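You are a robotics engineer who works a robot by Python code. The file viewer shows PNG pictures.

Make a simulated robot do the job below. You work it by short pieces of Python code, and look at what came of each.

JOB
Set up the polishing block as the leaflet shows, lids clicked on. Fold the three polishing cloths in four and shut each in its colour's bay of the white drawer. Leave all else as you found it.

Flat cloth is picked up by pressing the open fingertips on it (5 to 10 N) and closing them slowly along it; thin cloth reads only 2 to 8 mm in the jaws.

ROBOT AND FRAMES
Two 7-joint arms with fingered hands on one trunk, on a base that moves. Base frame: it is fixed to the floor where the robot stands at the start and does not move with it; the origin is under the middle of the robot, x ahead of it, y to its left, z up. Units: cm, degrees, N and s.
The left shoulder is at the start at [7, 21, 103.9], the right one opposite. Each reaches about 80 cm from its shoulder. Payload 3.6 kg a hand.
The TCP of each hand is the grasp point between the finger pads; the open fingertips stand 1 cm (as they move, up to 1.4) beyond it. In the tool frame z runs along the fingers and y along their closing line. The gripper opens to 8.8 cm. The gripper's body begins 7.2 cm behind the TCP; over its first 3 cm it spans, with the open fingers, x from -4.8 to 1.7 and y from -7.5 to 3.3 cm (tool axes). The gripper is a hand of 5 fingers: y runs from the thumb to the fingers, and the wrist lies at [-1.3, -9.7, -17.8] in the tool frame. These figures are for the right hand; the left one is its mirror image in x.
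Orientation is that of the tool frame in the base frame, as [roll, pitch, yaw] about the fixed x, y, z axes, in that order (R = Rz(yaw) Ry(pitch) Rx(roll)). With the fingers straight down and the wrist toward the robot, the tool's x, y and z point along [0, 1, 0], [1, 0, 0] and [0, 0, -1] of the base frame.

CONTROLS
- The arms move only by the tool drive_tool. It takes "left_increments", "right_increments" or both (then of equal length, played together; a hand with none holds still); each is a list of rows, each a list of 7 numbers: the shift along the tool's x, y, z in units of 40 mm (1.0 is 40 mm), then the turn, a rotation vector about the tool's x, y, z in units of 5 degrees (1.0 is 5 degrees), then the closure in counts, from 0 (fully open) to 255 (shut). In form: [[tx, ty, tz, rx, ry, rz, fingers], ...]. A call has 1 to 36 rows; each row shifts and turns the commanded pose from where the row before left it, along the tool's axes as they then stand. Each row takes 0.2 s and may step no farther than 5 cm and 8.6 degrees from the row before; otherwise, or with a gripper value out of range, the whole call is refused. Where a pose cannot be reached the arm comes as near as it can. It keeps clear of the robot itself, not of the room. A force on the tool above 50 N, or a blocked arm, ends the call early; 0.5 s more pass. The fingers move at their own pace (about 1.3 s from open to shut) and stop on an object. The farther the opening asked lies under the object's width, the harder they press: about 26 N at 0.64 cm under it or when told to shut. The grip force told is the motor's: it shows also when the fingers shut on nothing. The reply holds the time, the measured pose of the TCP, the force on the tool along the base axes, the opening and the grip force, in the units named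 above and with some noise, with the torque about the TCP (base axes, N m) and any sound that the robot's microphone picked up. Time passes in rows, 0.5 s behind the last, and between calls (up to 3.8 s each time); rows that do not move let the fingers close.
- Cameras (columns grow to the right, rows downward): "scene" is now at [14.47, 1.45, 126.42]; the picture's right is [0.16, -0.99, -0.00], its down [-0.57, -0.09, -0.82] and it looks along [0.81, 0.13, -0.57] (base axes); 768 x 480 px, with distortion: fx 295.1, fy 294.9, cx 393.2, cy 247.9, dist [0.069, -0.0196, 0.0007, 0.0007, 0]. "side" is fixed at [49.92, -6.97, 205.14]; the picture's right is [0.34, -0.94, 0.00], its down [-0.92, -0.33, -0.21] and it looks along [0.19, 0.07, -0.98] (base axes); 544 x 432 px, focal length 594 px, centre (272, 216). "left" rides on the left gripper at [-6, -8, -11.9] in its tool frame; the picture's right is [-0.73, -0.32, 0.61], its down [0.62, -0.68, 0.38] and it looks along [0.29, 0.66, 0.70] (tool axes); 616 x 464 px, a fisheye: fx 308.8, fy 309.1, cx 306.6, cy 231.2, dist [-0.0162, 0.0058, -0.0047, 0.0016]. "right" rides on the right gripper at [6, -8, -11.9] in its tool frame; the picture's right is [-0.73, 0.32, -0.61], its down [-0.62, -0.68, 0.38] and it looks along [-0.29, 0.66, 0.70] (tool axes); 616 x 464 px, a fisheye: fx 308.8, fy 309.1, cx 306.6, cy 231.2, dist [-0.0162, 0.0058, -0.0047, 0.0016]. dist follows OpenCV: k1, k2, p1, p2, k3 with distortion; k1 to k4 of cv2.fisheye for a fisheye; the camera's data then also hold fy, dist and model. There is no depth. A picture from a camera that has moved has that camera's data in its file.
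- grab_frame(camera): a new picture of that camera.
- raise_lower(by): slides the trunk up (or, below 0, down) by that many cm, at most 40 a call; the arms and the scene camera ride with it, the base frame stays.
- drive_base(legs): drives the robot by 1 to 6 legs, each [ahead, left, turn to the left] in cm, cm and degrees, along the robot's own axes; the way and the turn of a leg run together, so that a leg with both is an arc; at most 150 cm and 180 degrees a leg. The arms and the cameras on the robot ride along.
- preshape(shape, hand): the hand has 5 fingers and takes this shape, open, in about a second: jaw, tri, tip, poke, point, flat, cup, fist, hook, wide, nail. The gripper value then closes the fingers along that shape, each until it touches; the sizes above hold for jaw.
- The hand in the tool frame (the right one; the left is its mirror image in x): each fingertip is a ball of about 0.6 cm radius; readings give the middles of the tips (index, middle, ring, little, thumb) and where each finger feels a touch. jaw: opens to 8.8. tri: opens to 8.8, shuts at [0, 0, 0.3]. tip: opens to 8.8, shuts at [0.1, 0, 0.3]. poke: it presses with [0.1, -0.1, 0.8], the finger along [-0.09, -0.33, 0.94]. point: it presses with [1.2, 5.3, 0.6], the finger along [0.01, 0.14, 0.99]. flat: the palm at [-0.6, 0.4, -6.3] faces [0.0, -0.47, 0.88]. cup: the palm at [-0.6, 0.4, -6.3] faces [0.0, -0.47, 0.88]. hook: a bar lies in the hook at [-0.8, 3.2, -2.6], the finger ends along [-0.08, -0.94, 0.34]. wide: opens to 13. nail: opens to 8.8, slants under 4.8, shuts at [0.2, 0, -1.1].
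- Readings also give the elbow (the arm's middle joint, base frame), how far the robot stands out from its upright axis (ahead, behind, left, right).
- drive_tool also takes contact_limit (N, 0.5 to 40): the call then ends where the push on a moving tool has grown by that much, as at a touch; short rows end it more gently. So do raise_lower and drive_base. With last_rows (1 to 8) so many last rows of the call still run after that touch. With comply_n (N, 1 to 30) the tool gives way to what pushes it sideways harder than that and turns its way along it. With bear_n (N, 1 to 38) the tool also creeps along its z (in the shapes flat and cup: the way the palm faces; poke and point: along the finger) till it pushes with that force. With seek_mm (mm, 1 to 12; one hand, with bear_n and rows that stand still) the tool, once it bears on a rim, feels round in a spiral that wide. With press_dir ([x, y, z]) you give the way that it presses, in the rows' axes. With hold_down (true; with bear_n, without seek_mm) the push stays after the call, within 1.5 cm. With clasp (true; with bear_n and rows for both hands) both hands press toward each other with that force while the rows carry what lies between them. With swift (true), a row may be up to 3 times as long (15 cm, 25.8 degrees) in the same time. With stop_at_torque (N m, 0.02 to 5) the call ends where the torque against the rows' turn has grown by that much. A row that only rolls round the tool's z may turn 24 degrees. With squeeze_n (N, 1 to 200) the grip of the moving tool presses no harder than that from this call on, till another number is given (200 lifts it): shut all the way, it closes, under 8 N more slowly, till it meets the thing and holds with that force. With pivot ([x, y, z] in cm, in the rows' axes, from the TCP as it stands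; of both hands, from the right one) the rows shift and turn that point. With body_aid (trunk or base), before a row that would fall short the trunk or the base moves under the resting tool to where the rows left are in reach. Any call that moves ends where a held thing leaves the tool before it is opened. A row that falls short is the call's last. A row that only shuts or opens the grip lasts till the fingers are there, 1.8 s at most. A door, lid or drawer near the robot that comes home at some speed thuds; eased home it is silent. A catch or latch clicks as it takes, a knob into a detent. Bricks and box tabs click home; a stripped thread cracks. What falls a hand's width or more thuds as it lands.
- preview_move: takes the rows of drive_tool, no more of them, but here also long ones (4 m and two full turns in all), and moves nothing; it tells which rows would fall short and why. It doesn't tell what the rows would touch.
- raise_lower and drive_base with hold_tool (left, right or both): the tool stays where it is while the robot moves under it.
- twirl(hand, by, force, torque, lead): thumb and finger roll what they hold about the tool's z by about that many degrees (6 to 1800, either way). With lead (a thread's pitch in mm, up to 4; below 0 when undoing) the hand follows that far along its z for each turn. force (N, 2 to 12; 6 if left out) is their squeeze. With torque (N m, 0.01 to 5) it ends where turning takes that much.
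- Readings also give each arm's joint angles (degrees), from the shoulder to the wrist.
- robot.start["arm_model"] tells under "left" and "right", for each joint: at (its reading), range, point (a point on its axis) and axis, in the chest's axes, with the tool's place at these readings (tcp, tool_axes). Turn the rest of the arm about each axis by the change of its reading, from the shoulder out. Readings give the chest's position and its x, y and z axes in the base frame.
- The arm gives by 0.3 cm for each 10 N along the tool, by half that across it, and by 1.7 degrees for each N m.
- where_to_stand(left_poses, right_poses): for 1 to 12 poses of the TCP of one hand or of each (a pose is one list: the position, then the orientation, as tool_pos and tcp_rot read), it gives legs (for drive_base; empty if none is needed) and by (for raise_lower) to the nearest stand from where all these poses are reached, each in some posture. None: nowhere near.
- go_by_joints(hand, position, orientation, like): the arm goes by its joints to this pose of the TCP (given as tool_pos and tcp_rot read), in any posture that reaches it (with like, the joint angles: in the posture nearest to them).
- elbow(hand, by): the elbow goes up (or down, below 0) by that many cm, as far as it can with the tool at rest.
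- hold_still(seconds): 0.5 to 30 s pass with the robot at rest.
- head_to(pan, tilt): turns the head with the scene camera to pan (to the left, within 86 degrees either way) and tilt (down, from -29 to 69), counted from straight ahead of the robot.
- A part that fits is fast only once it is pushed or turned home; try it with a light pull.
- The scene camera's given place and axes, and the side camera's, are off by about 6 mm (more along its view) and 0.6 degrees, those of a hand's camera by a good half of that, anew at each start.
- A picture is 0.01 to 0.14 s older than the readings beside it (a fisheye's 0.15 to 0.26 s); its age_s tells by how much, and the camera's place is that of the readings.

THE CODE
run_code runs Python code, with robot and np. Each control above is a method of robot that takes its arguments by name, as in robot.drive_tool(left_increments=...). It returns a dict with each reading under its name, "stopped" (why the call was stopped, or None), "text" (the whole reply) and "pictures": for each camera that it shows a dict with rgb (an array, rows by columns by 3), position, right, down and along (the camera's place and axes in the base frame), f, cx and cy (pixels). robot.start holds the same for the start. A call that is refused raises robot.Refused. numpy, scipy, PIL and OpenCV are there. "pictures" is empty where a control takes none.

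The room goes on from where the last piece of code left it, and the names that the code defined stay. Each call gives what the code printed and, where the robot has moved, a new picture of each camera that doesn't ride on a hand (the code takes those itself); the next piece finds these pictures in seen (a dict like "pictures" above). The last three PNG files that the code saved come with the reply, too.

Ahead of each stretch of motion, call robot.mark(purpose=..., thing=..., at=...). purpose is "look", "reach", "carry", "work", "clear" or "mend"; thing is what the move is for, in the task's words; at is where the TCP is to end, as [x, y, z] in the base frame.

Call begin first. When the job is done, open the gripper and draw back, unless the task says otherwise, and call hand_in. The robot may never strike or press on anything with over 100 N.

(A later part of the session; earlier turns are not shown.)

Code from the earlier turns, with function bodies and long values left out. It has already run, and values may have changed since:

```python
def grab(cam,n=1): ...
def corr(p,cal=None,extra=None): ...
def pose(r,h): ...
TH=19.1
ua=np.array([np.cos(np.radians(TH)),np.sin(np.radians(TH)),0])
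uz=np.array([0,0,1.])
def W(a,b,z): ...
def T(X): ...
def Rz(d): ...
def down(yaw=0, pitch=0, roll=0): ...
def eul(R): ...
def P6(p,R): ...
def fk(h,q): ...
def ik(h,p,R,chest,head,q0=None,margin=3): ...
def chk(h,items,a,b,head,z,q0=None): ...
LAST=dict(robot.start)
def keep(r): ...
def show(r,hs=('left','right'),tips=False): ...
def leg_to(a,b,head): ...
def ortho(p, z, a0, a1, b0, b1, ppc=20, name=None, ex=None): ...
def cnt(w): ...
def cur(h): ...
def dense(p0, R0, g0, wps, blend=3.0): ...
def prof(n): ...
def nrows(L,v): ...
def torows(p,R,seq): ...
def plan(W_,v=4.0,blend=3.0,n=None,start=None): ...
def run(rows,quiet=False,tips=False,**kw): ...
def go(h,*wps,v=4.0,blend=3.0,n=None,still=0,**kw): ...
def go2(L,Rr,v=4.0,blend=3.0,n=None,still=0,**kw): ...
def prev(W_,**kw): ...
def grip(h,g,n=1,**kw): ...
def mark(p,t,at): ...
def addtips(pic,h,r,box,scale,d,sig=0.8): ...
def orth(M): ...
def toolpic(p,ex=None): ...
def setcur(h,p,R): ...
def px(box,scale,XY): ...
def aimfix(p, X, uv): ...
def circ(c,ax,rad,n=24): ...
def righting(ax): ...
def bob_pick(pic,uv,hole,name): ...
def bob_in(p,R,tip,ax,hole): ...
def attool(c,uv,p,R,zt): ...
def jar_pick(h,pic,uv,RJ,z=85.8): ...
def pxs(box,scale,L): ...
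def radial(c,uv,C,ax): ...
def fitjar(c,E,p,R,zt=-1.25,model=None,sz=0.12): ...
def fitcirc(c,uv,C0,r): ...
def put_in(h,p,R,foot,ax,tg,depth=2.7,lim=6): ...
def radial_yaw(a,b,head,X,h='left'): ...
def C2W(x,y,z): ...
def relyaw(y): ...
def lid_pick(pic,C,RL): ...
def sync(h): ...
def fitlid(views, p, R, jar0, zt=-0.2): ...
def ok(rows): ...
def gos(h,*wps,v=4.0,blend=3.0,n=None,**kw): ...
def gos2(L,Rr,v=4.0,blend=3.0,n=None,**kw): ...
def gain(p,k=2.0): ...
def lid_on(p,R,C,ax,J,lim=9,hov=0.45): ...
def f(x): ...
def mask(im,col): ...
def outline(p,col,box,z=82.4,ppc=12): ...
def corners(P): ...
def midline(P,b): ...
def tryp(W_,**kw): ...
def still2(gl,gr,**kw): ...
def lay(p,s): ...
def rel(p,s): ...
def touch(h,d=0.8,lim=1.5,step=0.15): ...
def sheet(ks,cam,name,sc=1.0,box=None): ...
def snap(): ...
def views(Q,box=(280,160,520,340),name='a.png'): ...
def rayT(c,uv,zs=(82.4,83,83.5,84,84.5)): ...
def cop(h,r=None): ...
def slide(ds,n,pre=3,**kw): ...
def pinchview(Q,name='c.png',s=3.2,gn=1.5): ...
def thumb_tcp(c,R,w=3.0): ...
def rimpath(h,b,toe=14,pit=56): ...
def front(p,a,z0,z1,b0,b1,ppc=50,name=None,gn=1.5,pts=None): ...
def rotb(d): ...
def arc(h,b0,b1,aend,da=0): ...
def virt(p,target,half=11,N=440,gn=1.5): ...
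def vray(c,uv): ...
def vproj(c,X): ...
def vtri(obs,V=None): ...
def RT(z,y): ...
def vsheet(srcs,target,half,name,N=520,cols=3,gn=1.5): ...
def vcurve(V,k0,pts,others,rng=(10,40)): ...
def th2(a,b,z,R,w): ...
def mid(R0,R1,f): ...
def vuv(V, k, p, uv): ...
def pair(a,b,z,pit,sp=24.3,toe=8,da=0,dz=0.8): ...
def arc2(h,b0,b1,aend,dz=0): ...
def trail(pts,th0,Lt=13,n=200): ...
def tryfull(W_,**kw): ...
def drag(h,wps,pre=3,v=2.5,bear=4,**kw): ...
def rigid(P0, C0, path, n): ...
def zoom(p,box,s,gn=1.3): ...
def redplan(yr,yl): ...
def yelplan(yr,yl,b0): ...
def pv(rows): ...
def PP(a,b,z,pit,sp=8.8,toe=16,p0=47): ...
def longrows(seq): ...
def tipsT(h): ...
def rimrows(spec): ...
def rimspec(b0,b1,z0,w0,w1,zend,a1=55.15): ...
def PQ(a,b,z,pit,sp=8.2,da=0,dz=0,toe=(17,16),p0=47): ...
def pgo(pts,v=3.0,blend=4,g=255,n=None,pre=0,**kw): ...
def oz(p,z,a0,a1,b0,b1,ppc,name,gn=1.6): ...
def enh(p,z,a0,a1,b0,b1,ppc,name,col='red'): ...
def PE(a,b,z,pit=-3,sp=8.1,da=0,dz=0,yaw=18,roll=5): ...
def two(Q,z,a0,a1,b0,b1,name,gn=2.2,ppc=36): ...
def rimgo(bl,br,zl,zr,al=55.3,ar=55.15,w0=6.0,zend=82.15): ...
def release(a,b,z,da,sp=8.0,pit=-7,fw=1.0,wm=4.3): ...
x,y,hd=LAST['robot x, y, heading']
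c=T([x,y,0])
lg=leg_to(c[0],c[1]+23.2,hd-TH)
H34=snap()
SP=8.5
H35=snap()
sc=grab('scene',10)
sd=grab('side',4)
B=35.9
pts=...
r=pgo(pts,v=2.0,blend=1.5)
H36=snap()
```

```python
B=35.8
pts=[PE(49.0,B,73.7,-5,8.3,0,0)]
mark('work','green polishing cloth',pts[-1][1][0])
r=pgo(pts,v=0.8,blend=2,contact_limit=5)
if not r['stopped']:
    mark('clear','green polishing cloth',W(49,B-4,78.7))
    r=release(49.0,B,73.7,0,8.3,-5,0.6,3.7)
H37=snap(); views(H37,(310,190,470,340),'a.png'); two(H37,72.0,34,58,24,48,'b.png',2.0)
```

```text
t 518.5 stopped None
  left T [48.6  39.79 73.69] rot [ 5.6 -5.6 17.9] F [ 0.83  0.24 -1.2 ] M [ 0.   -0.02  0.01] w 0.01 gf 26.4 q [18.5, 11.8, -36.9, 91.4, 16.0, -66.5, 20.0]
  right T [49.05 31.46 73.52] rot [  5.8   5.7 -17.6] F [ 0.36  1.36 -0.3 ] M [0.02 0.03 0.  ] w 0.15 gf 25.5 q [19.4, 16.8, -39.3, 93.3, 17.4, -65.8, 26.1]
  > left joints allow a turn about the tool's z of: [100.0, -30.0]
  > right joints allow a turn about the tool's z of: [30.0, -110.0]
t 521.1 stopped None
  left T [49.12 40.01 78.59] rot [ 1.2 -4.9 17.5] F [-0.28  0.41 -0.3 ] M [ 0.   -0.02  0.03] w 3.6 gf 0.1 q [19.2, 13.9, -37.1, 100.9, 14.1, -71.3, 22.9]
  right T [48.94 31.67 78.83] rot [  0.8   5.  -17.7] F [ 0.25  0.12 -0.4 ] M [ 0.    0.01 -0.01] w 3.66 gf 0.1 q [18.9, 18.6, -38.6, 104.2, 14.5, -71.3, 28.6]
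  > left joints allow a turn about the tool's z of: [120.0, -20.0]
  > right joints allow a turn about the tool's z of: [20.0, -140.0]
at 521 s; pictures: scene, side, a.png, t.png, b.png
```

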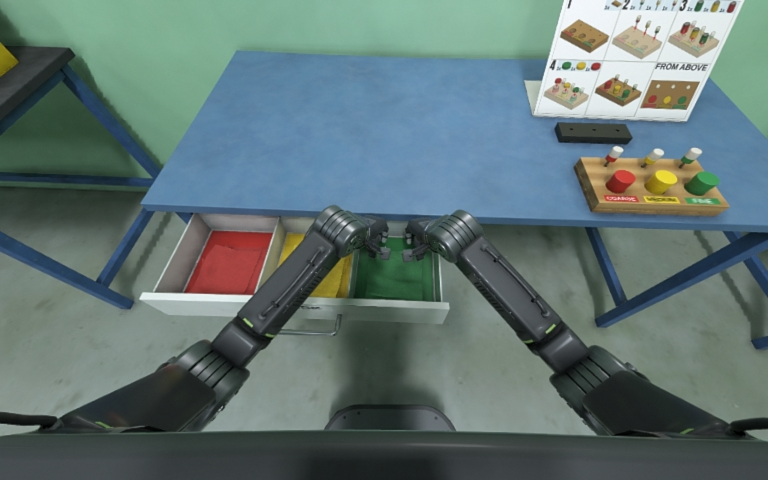

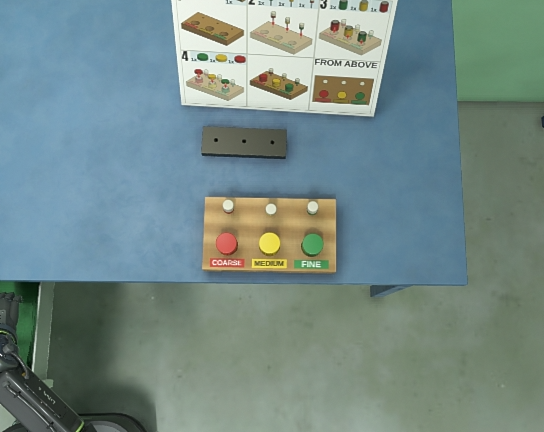

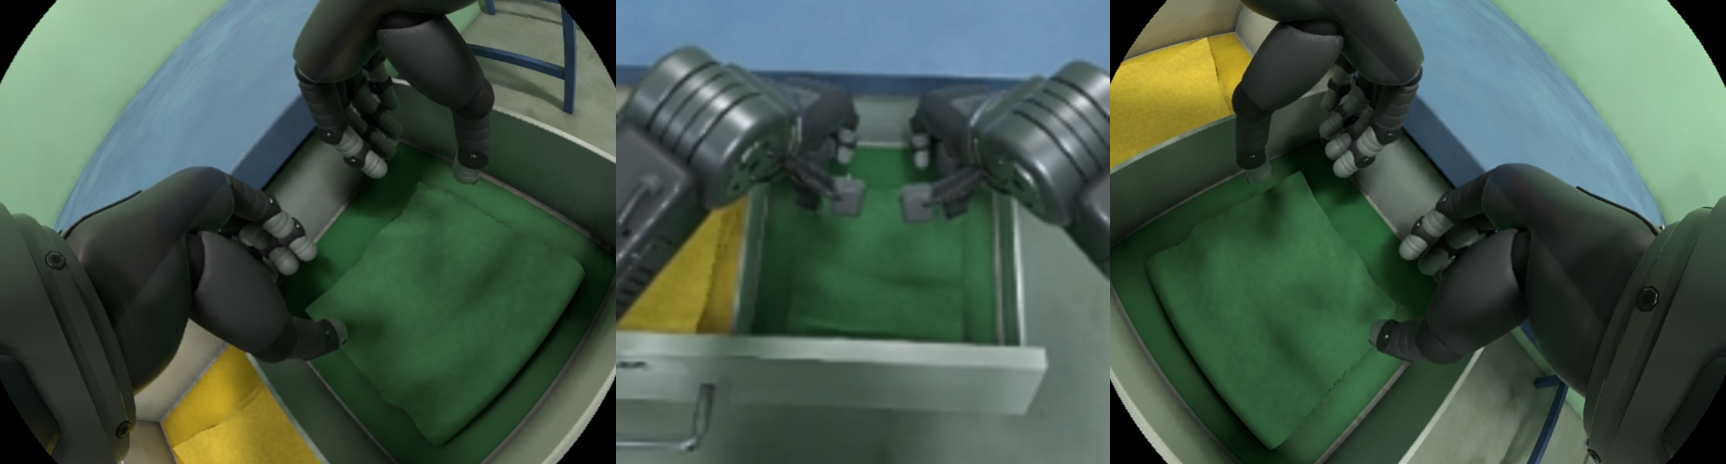

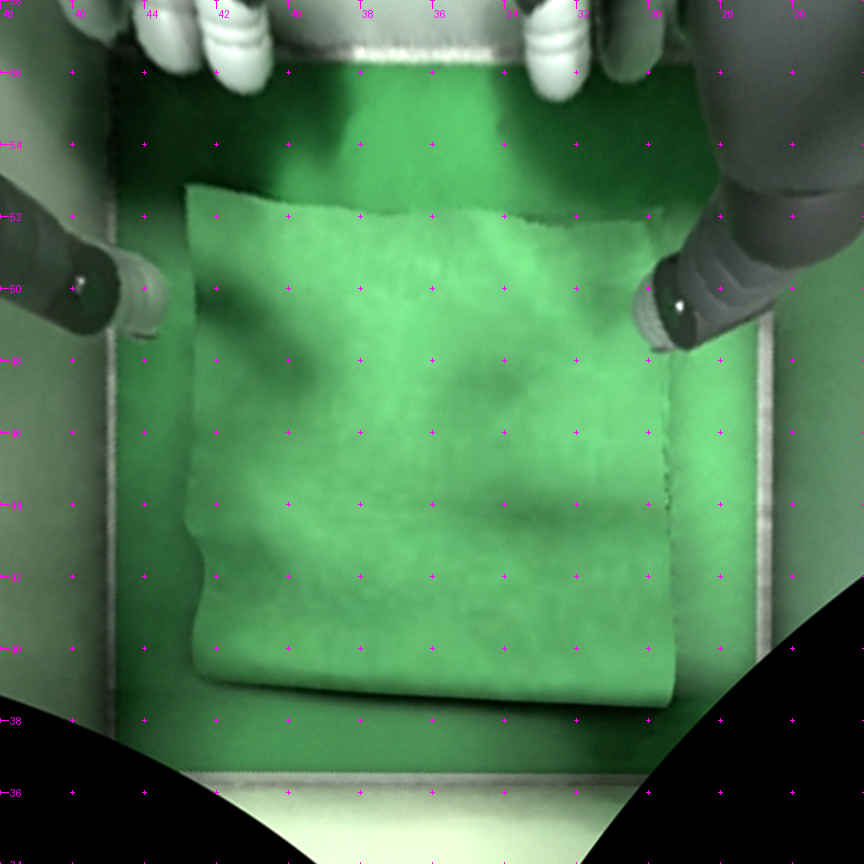

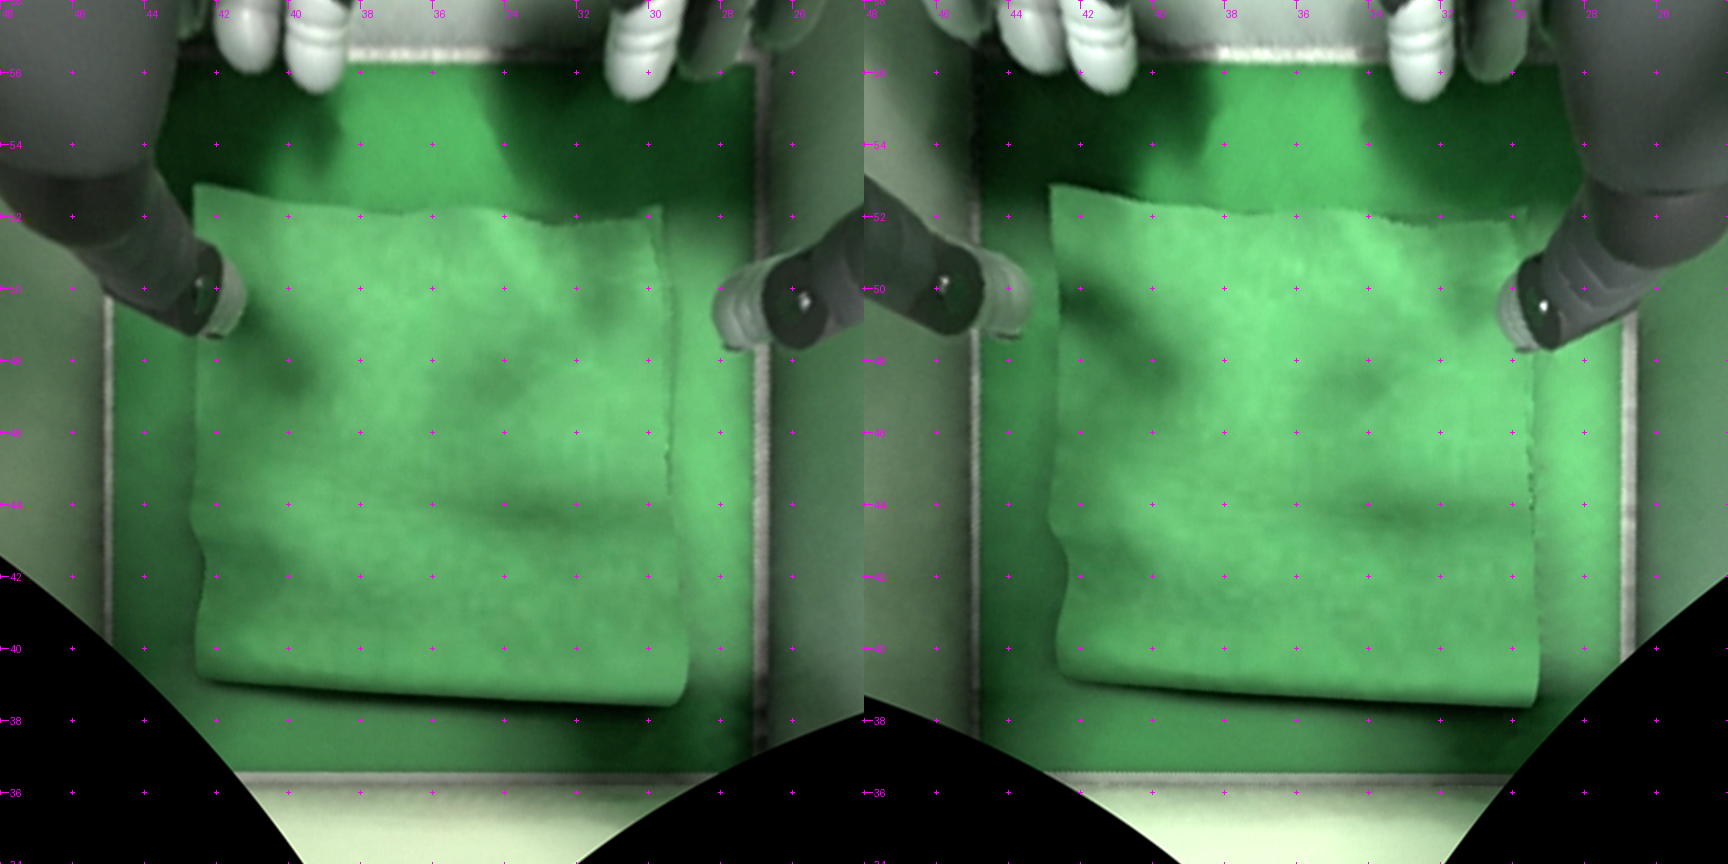

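```python
pts=[PE(46.0,B,82.0,-2,8.3,0,0)]
mark('clear','green polishing cloth',pts[-1][1][0])
r=pgo(pts,v=3.0,blend=2,g=cnt(3))
x,y,hd=LAST['robot x, y, heading']; c=T([x,y,0])
mark('mend','red polishing cloth',W(46,72.1,82))
r=keep(robot.drive_base(legs=[leg_to(c[0],c[1]+40.4,hd-TH)])); show(r)
H38=snap(); views(H38,(310,190,470,340),'a.png'); two(H38,71.8,34,58,64,88,'b.png',2.0)
print(T(LAST['chest position']),LAST['robot x, y, heading'])
```

```text
t 522.0 stopped None
  left T [46.1  39.97 81.84] rot [ 2.6 -5.5 17.8] F [ 0.64  0.31 -0.3 ] M [0.02 0.   0.  ] w 2.89 gf 0.1 q [18.6, 16.6, -38.1, 110.9, 15.9, -79.4, 26.6]
  right T [45.81 31.83 81.99] rot [  2.7   5.3 -18.2] F [-0.38 -0.19 -0.9 ] M [-0.02  0.03 -0.01] w 2.9 gf 0.0 q [19.5, 21.5, -40.2, 113.6, 16.9, -79.6, 32.7]
  > left joints allow a turn about the tool's z of: [150.0, 0.0]
  > right joints allow a turn about the tool's z of: [0.0, -160.0]
t 524.6 stopped None
  left T [46.2  79.24 81.81] rot [ 2.5 -5.5 18.2] F [-0.51  0.07 -0.3 ] M [0.01 0.01 0.01] w 3.1 gf 0.1 q [18.6, 16.6, -38.1, 111.0, 16.0, -79.4, 26.6]
  right T [45.97 70.98 81.91] rot [  2.7   5.1 -17.9] F [-0.09  0.35  0.4 ] M [ 0.04 -0.03 -0.03] w 3.02 gf 0.0 q [19.6, 21.4, -40.3, 113.5, 16.8, -79.8, 32.7]
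[ -0.29  74.9  117.98] [-25.2, 70.94, 20.6]
at 525 s; pictures: scene, side, a.png, t.png, b.png
```

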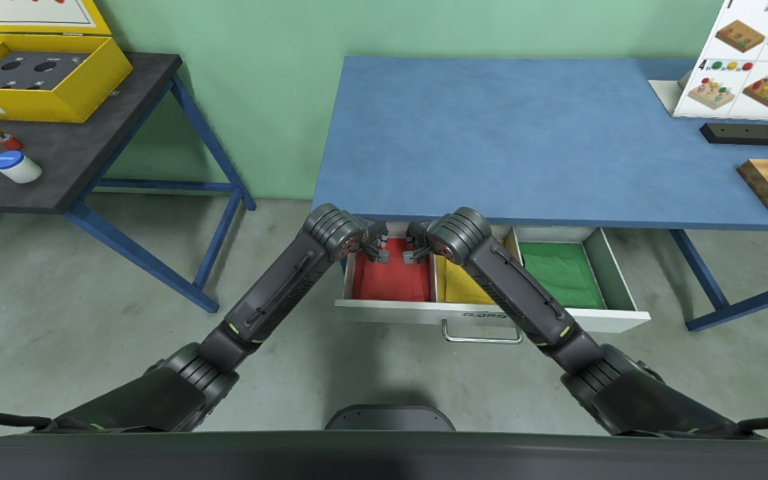

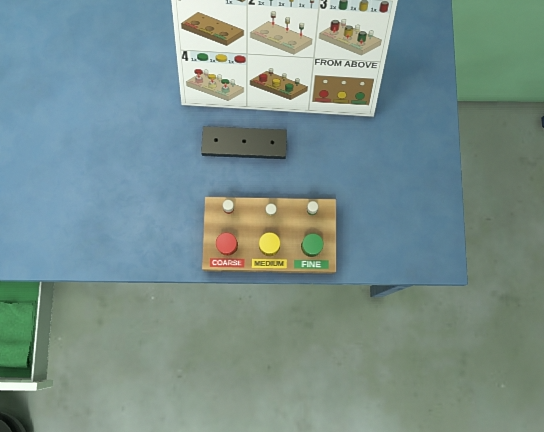

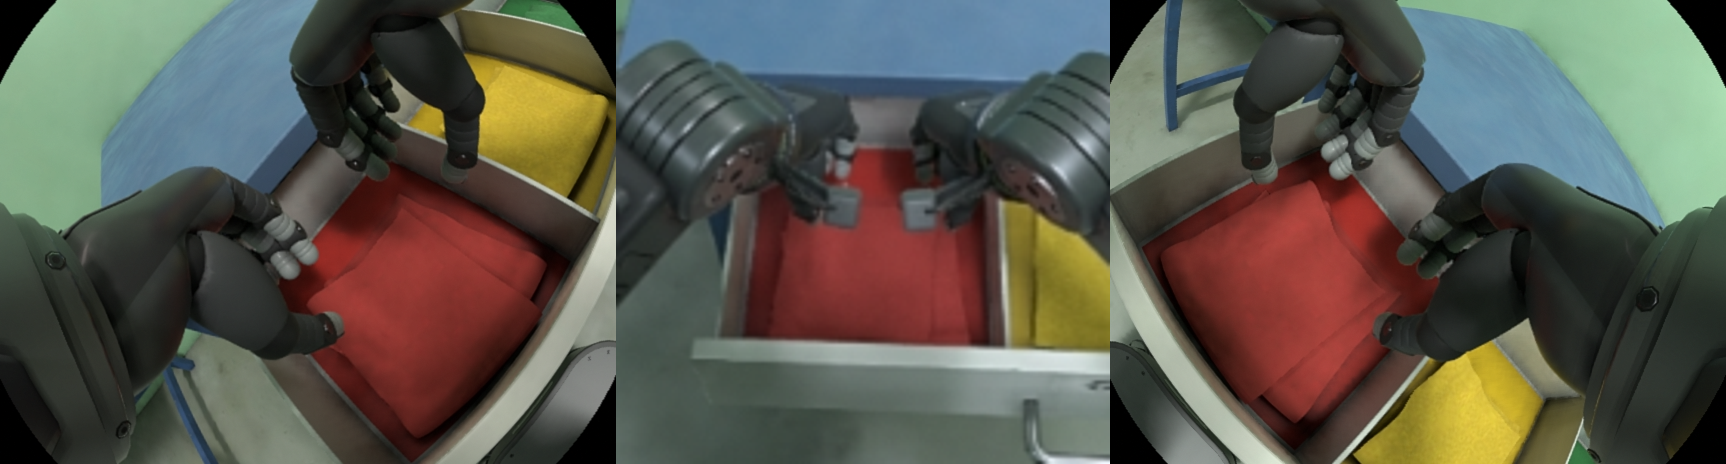

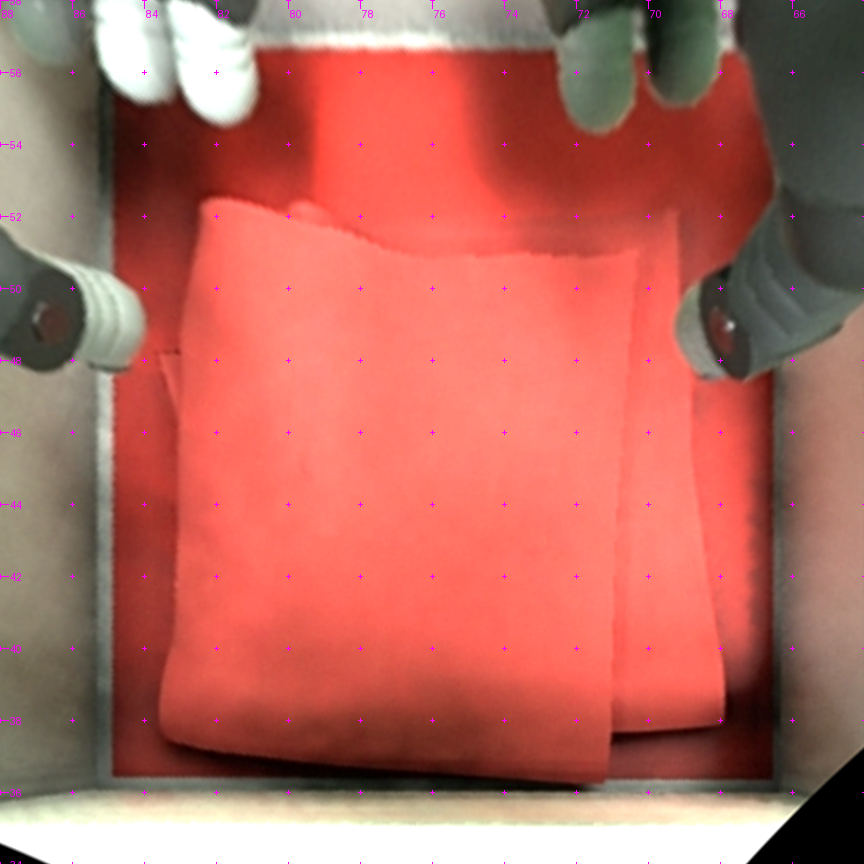

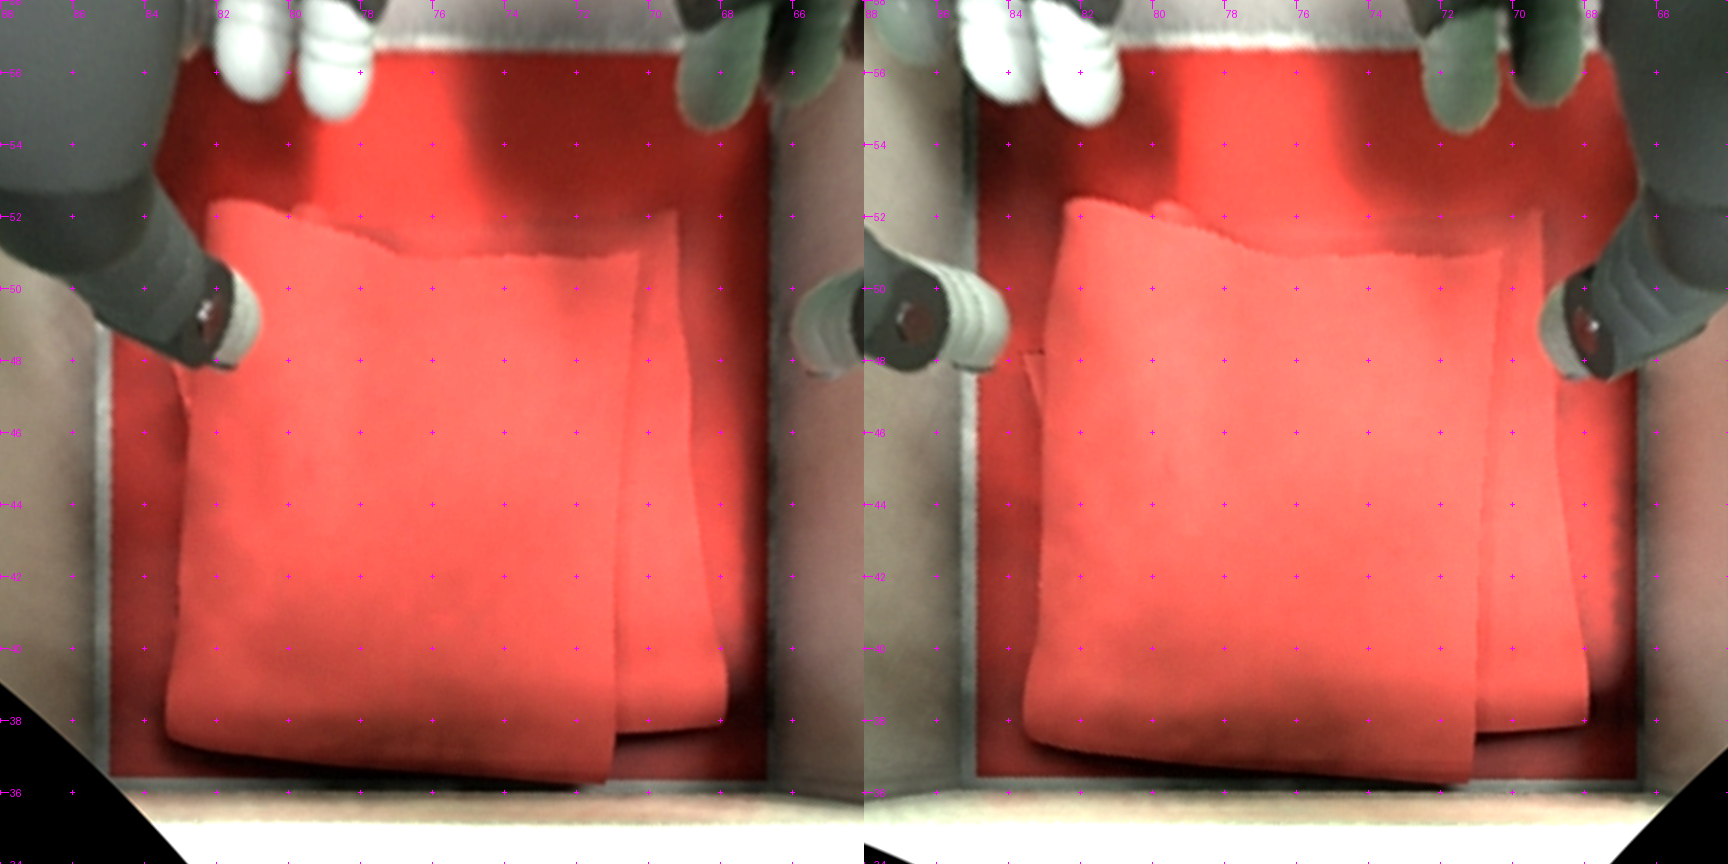

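```python
B=76.2
pts=[PE(47.4,B,77.5,-7,8.2,0.3,0),PE(48.2,B,73.5,-10,8.2,0.3,0)]
mark('mend','red polishing cloth',pts[-1][1][0])
r=pgo(pts,v=2.5,blend=2,g=cnt(3))
for h in ('left','right'): print(tipsT(h))
H39=snap(); two(H39,71.8,34,58,64,88,'a.png',2.0)
```

```text
t 526.2 stopped None
  left T [48.34 80.55 73.42] rot [10.4 -6.6 17.6] F [0.51 0.25 0.6 ] M [ 0.    0.01 -0.04] w 3.1 gf 0.0 q [22.2, 16.4, -41.0, 91.0, 23.4, -68.9, 23.8]
  right T [48.26 71.96 73.52] rot [ 10.9   6.6 -17.7] F [ 0.16  0.47 -0.3 ] M [-0.02  0.02 -0.02] w 3.02 gf 0.2 q [23.8, 18.1, -44.7, 91.8, 23.1, -68.9, 30.1]
  > left joints allow a turn about the tool's z of: [90.0, -20.0]
  > right joints allow a turn about the tool's z of: [20.0, -100.0]
[[50.12 79.41 72.88]
 [50.55 80.69 72.67]
 [51.01 82.07 72.76]
 [51.76 83.27 73.57]
 [46.3  81.15 73.59]]
[[49.99 73.04 72.86]
 [50.39 71.74 72.73]
 [51.01 70.42 72.86]
 [51.65 69.1  73.65]
 [46.2  71.37 73.71]]
at 526 s; pictures: scene, side, t.png, a.png
```

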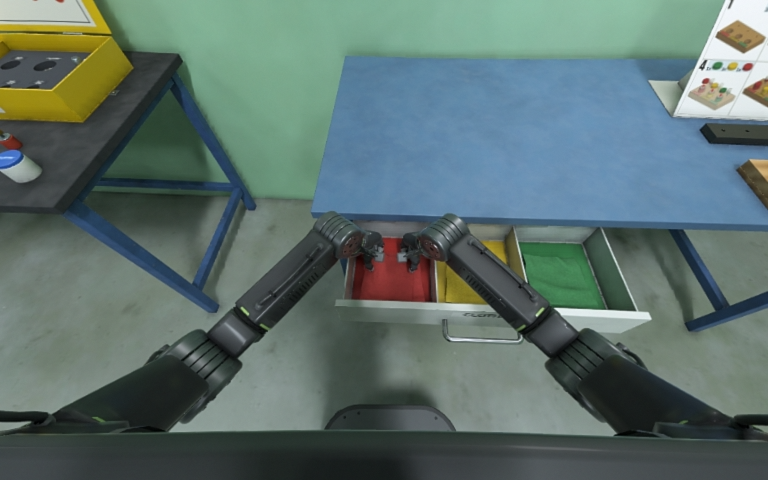

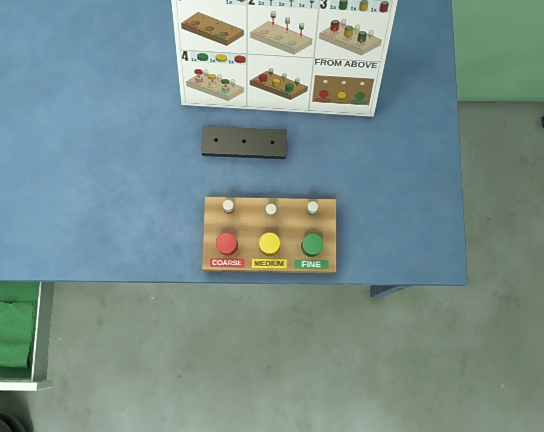

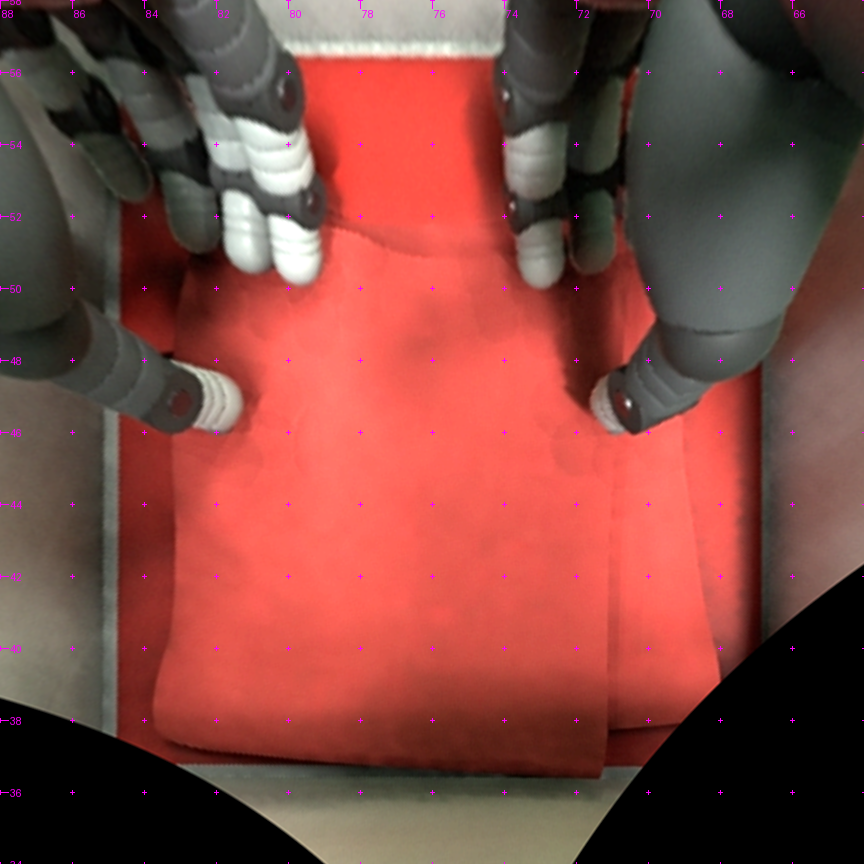

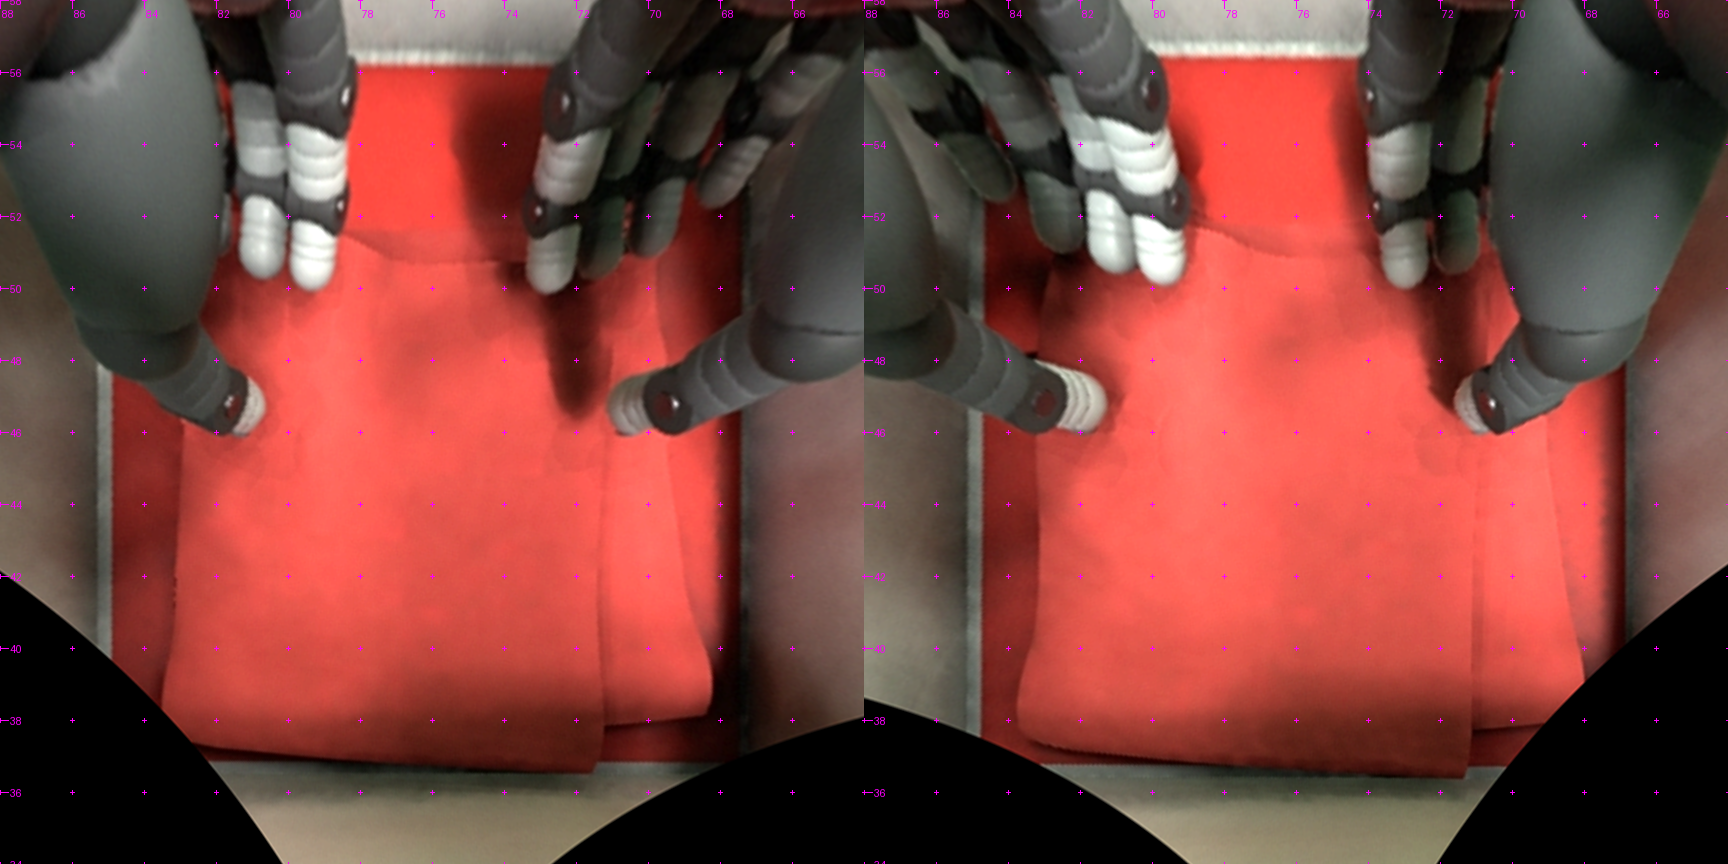

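```python
mark('mend','red polishing cloth',cur('right')[0]-1.8*ua-0.8*uz)
r=slide({'left':(-1.8,0),'right':(-1.8,0.25)},7,pre=4,bear_n=3)
for h in ('left','right'): print(tipsT(h))
H40=snap(); two(H40,71.8,34,58,64,88,'a.png',2.0); views(H40,(310,190,470,340),'b.png')
```

```text
t 528.8 stopped None
  left T [46.25 80.32 72.29] rot [10.4 -6.7 17.6] F [ 0.2   0.57 -0.1 ] M [ 0.   -0.02 -0.02] w 3.1 gf 0.0 q [18.8, 17.3, -41.6, 93.6, 21.4, -67.8, 25.2]
  right T [46.21 72.33 72.4 ] rot [ 10.8   6.7 -17.7] F [ 0.54  0.03 -0.5 ] M [ 0.    0.   -0.02] w 3.02 gf 0.1 q [20.7, 18.6, -45.5, 94.1, 20.6, -68.1, 31.8]
  > left joints allow a turn about the tool's z of: [100.0, -20.0]
  > right joints allow a turn about the tool's z of: [20.0, -100.0]
[[48.03 79.18 71.75]
 [48.46 80.46 71.54]
 [48.92 81.84 71.63]
 [49.67 83.04 72.43]
 [44.21 80.92 72.46]]
[[47.94 73.41 71.75]
 [48.34 72.11 71.61]
 [48.96 70.79 71.74]
 [49.6  69.47 72.53]
 [44.15 71.74 72.58]]
at 529 s; pictures: scene, side, t.png, a.png, b.png
```

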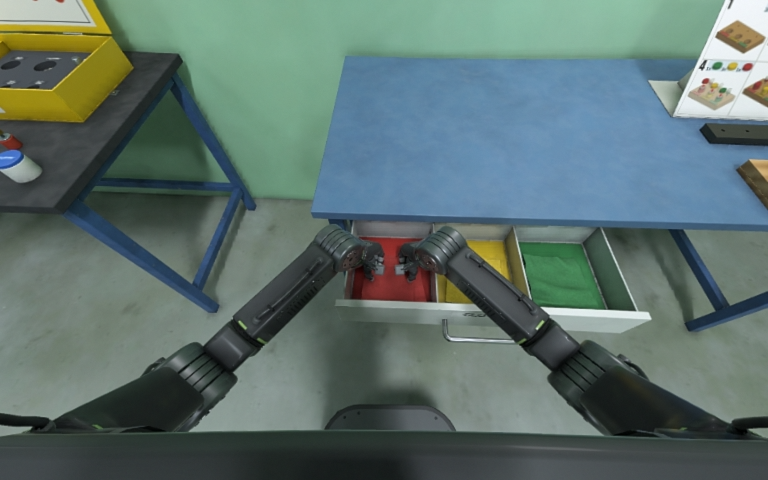

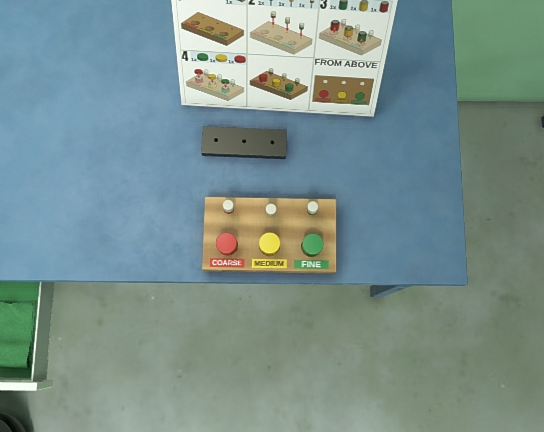

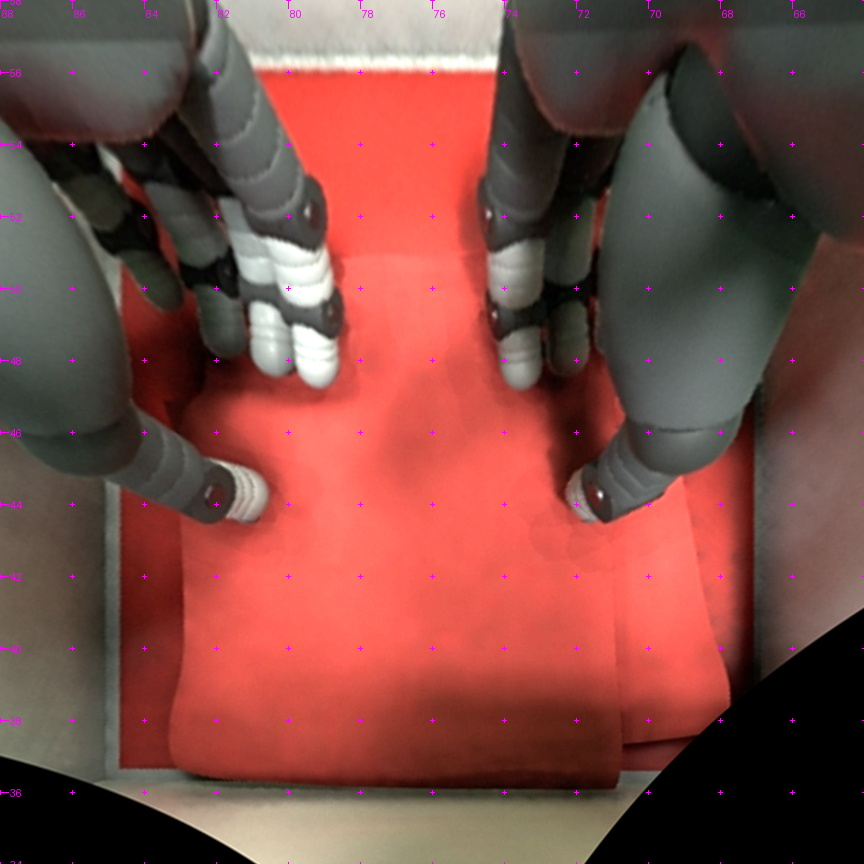

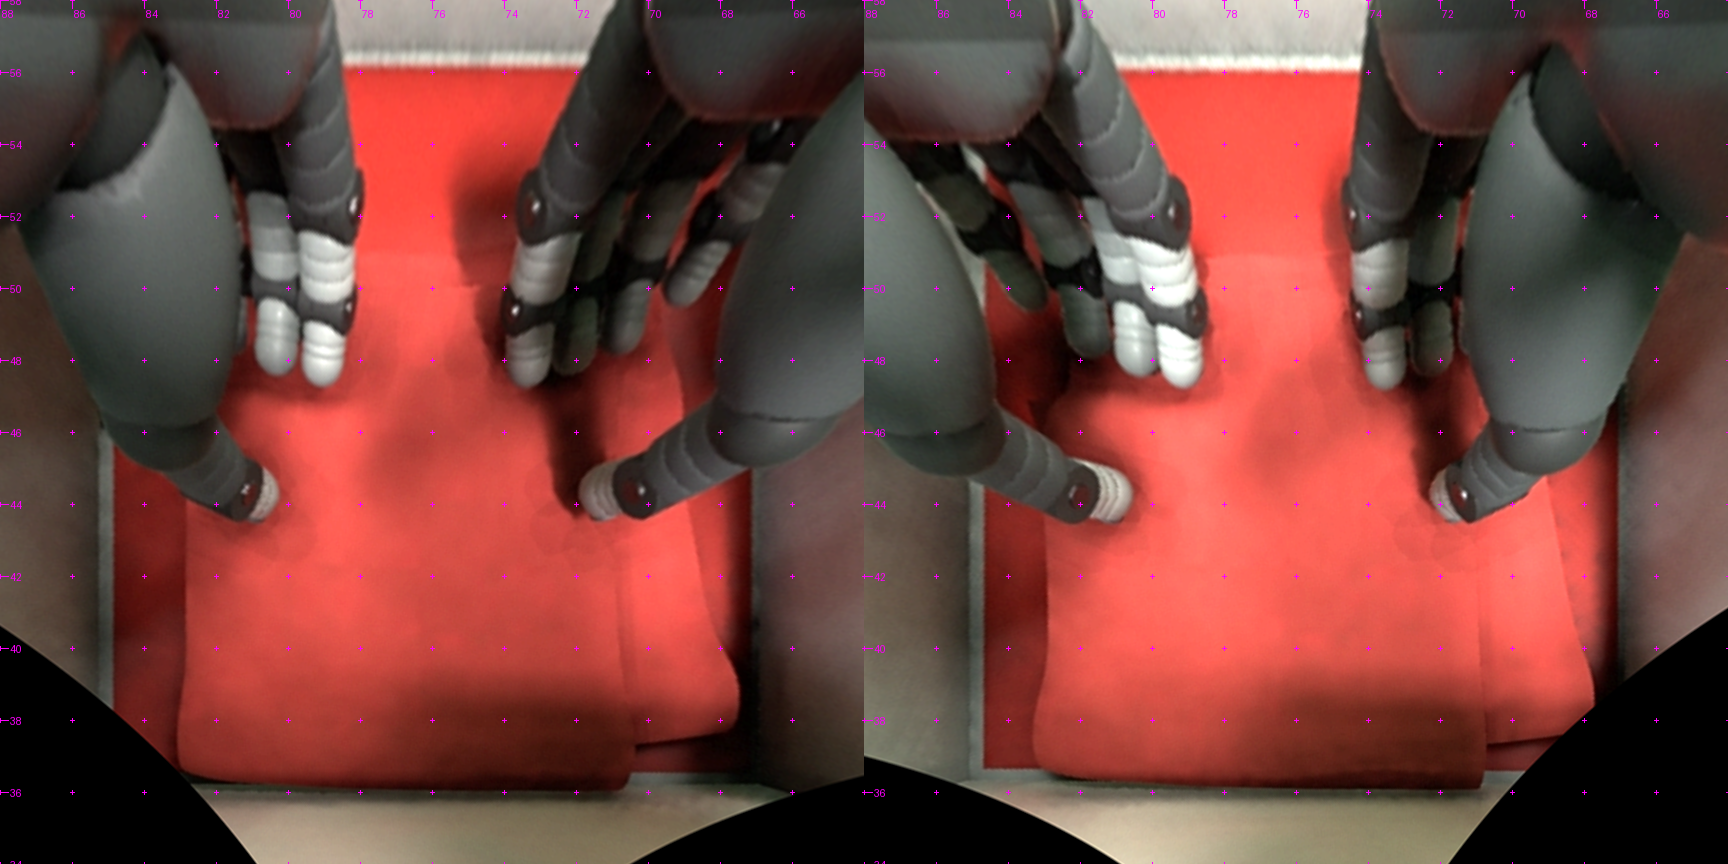

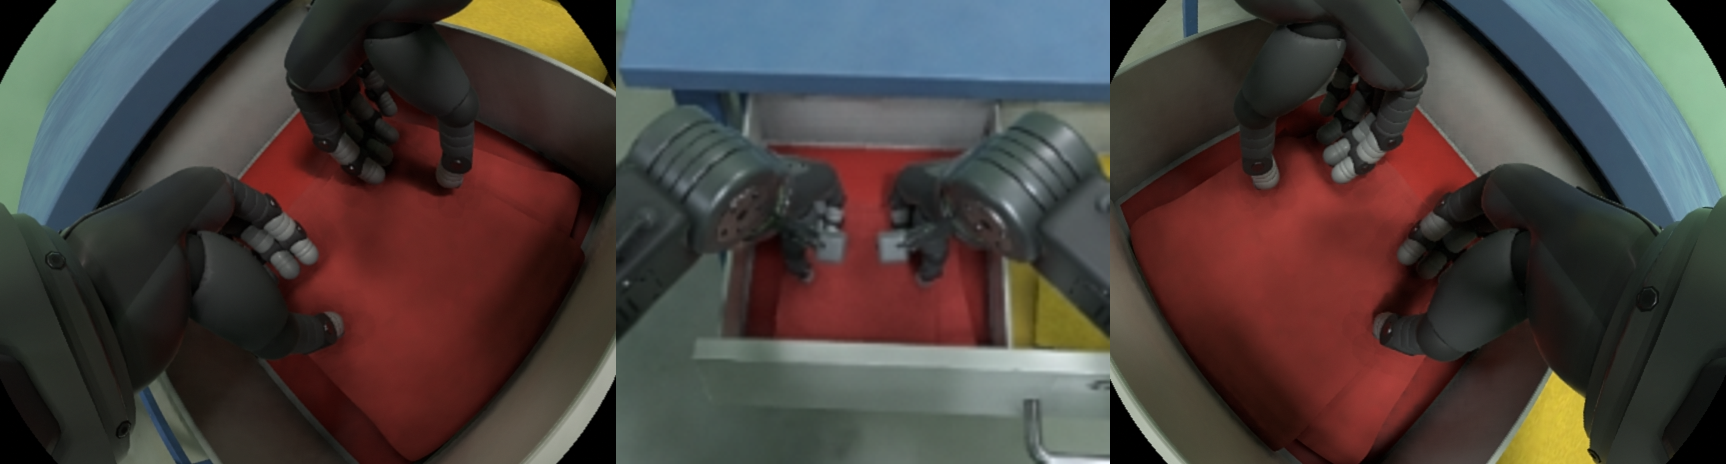

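```python
pts=[PE(46.3,B,75,-9,8.1,0,0),PE(46.5,B,79.5,-4,8.2,0,0)]
mark('clear','red polishing cloth',pts[-1][1][0])
r=pgo(pts,v=2.5,blend=2,g=cnt(3))
H41=snap(); two(H41,71.8,34,58,64,88,'a.png',2.0); views(H41,(310,190,470,340),'b.png')
```

```text
t 530.6 stopped None
  left T [46.44 80.27 79.36] rot [ 5.4 -5.3 17.6] F [ 0.47 -0.48  0.2 ] M [0.03 0.01 0.01] w 3.09 gf 0.0 q [20.0, 19.0, -40.4, 106.7, 18.7, -76.6, 28.3]
  right T [46.38 72.07 79.45] rot [  4.7   5.7 -17.5] F [-0.37  1.08  0.7 ] M [0.   0.04 0.01] w 3.13 gf 0.0 q [21.2, 21.1, -43.8, 107.9, 17.5, -76.0, 34.9]
  > left joints allow a turn about the tool's z of: [130.0, -10.0]
  > right joints allow a turn about the tool's z of: [10.0, -140.0]
at 531 s; pictures: scene, side, t.png, a.png, b.png
```

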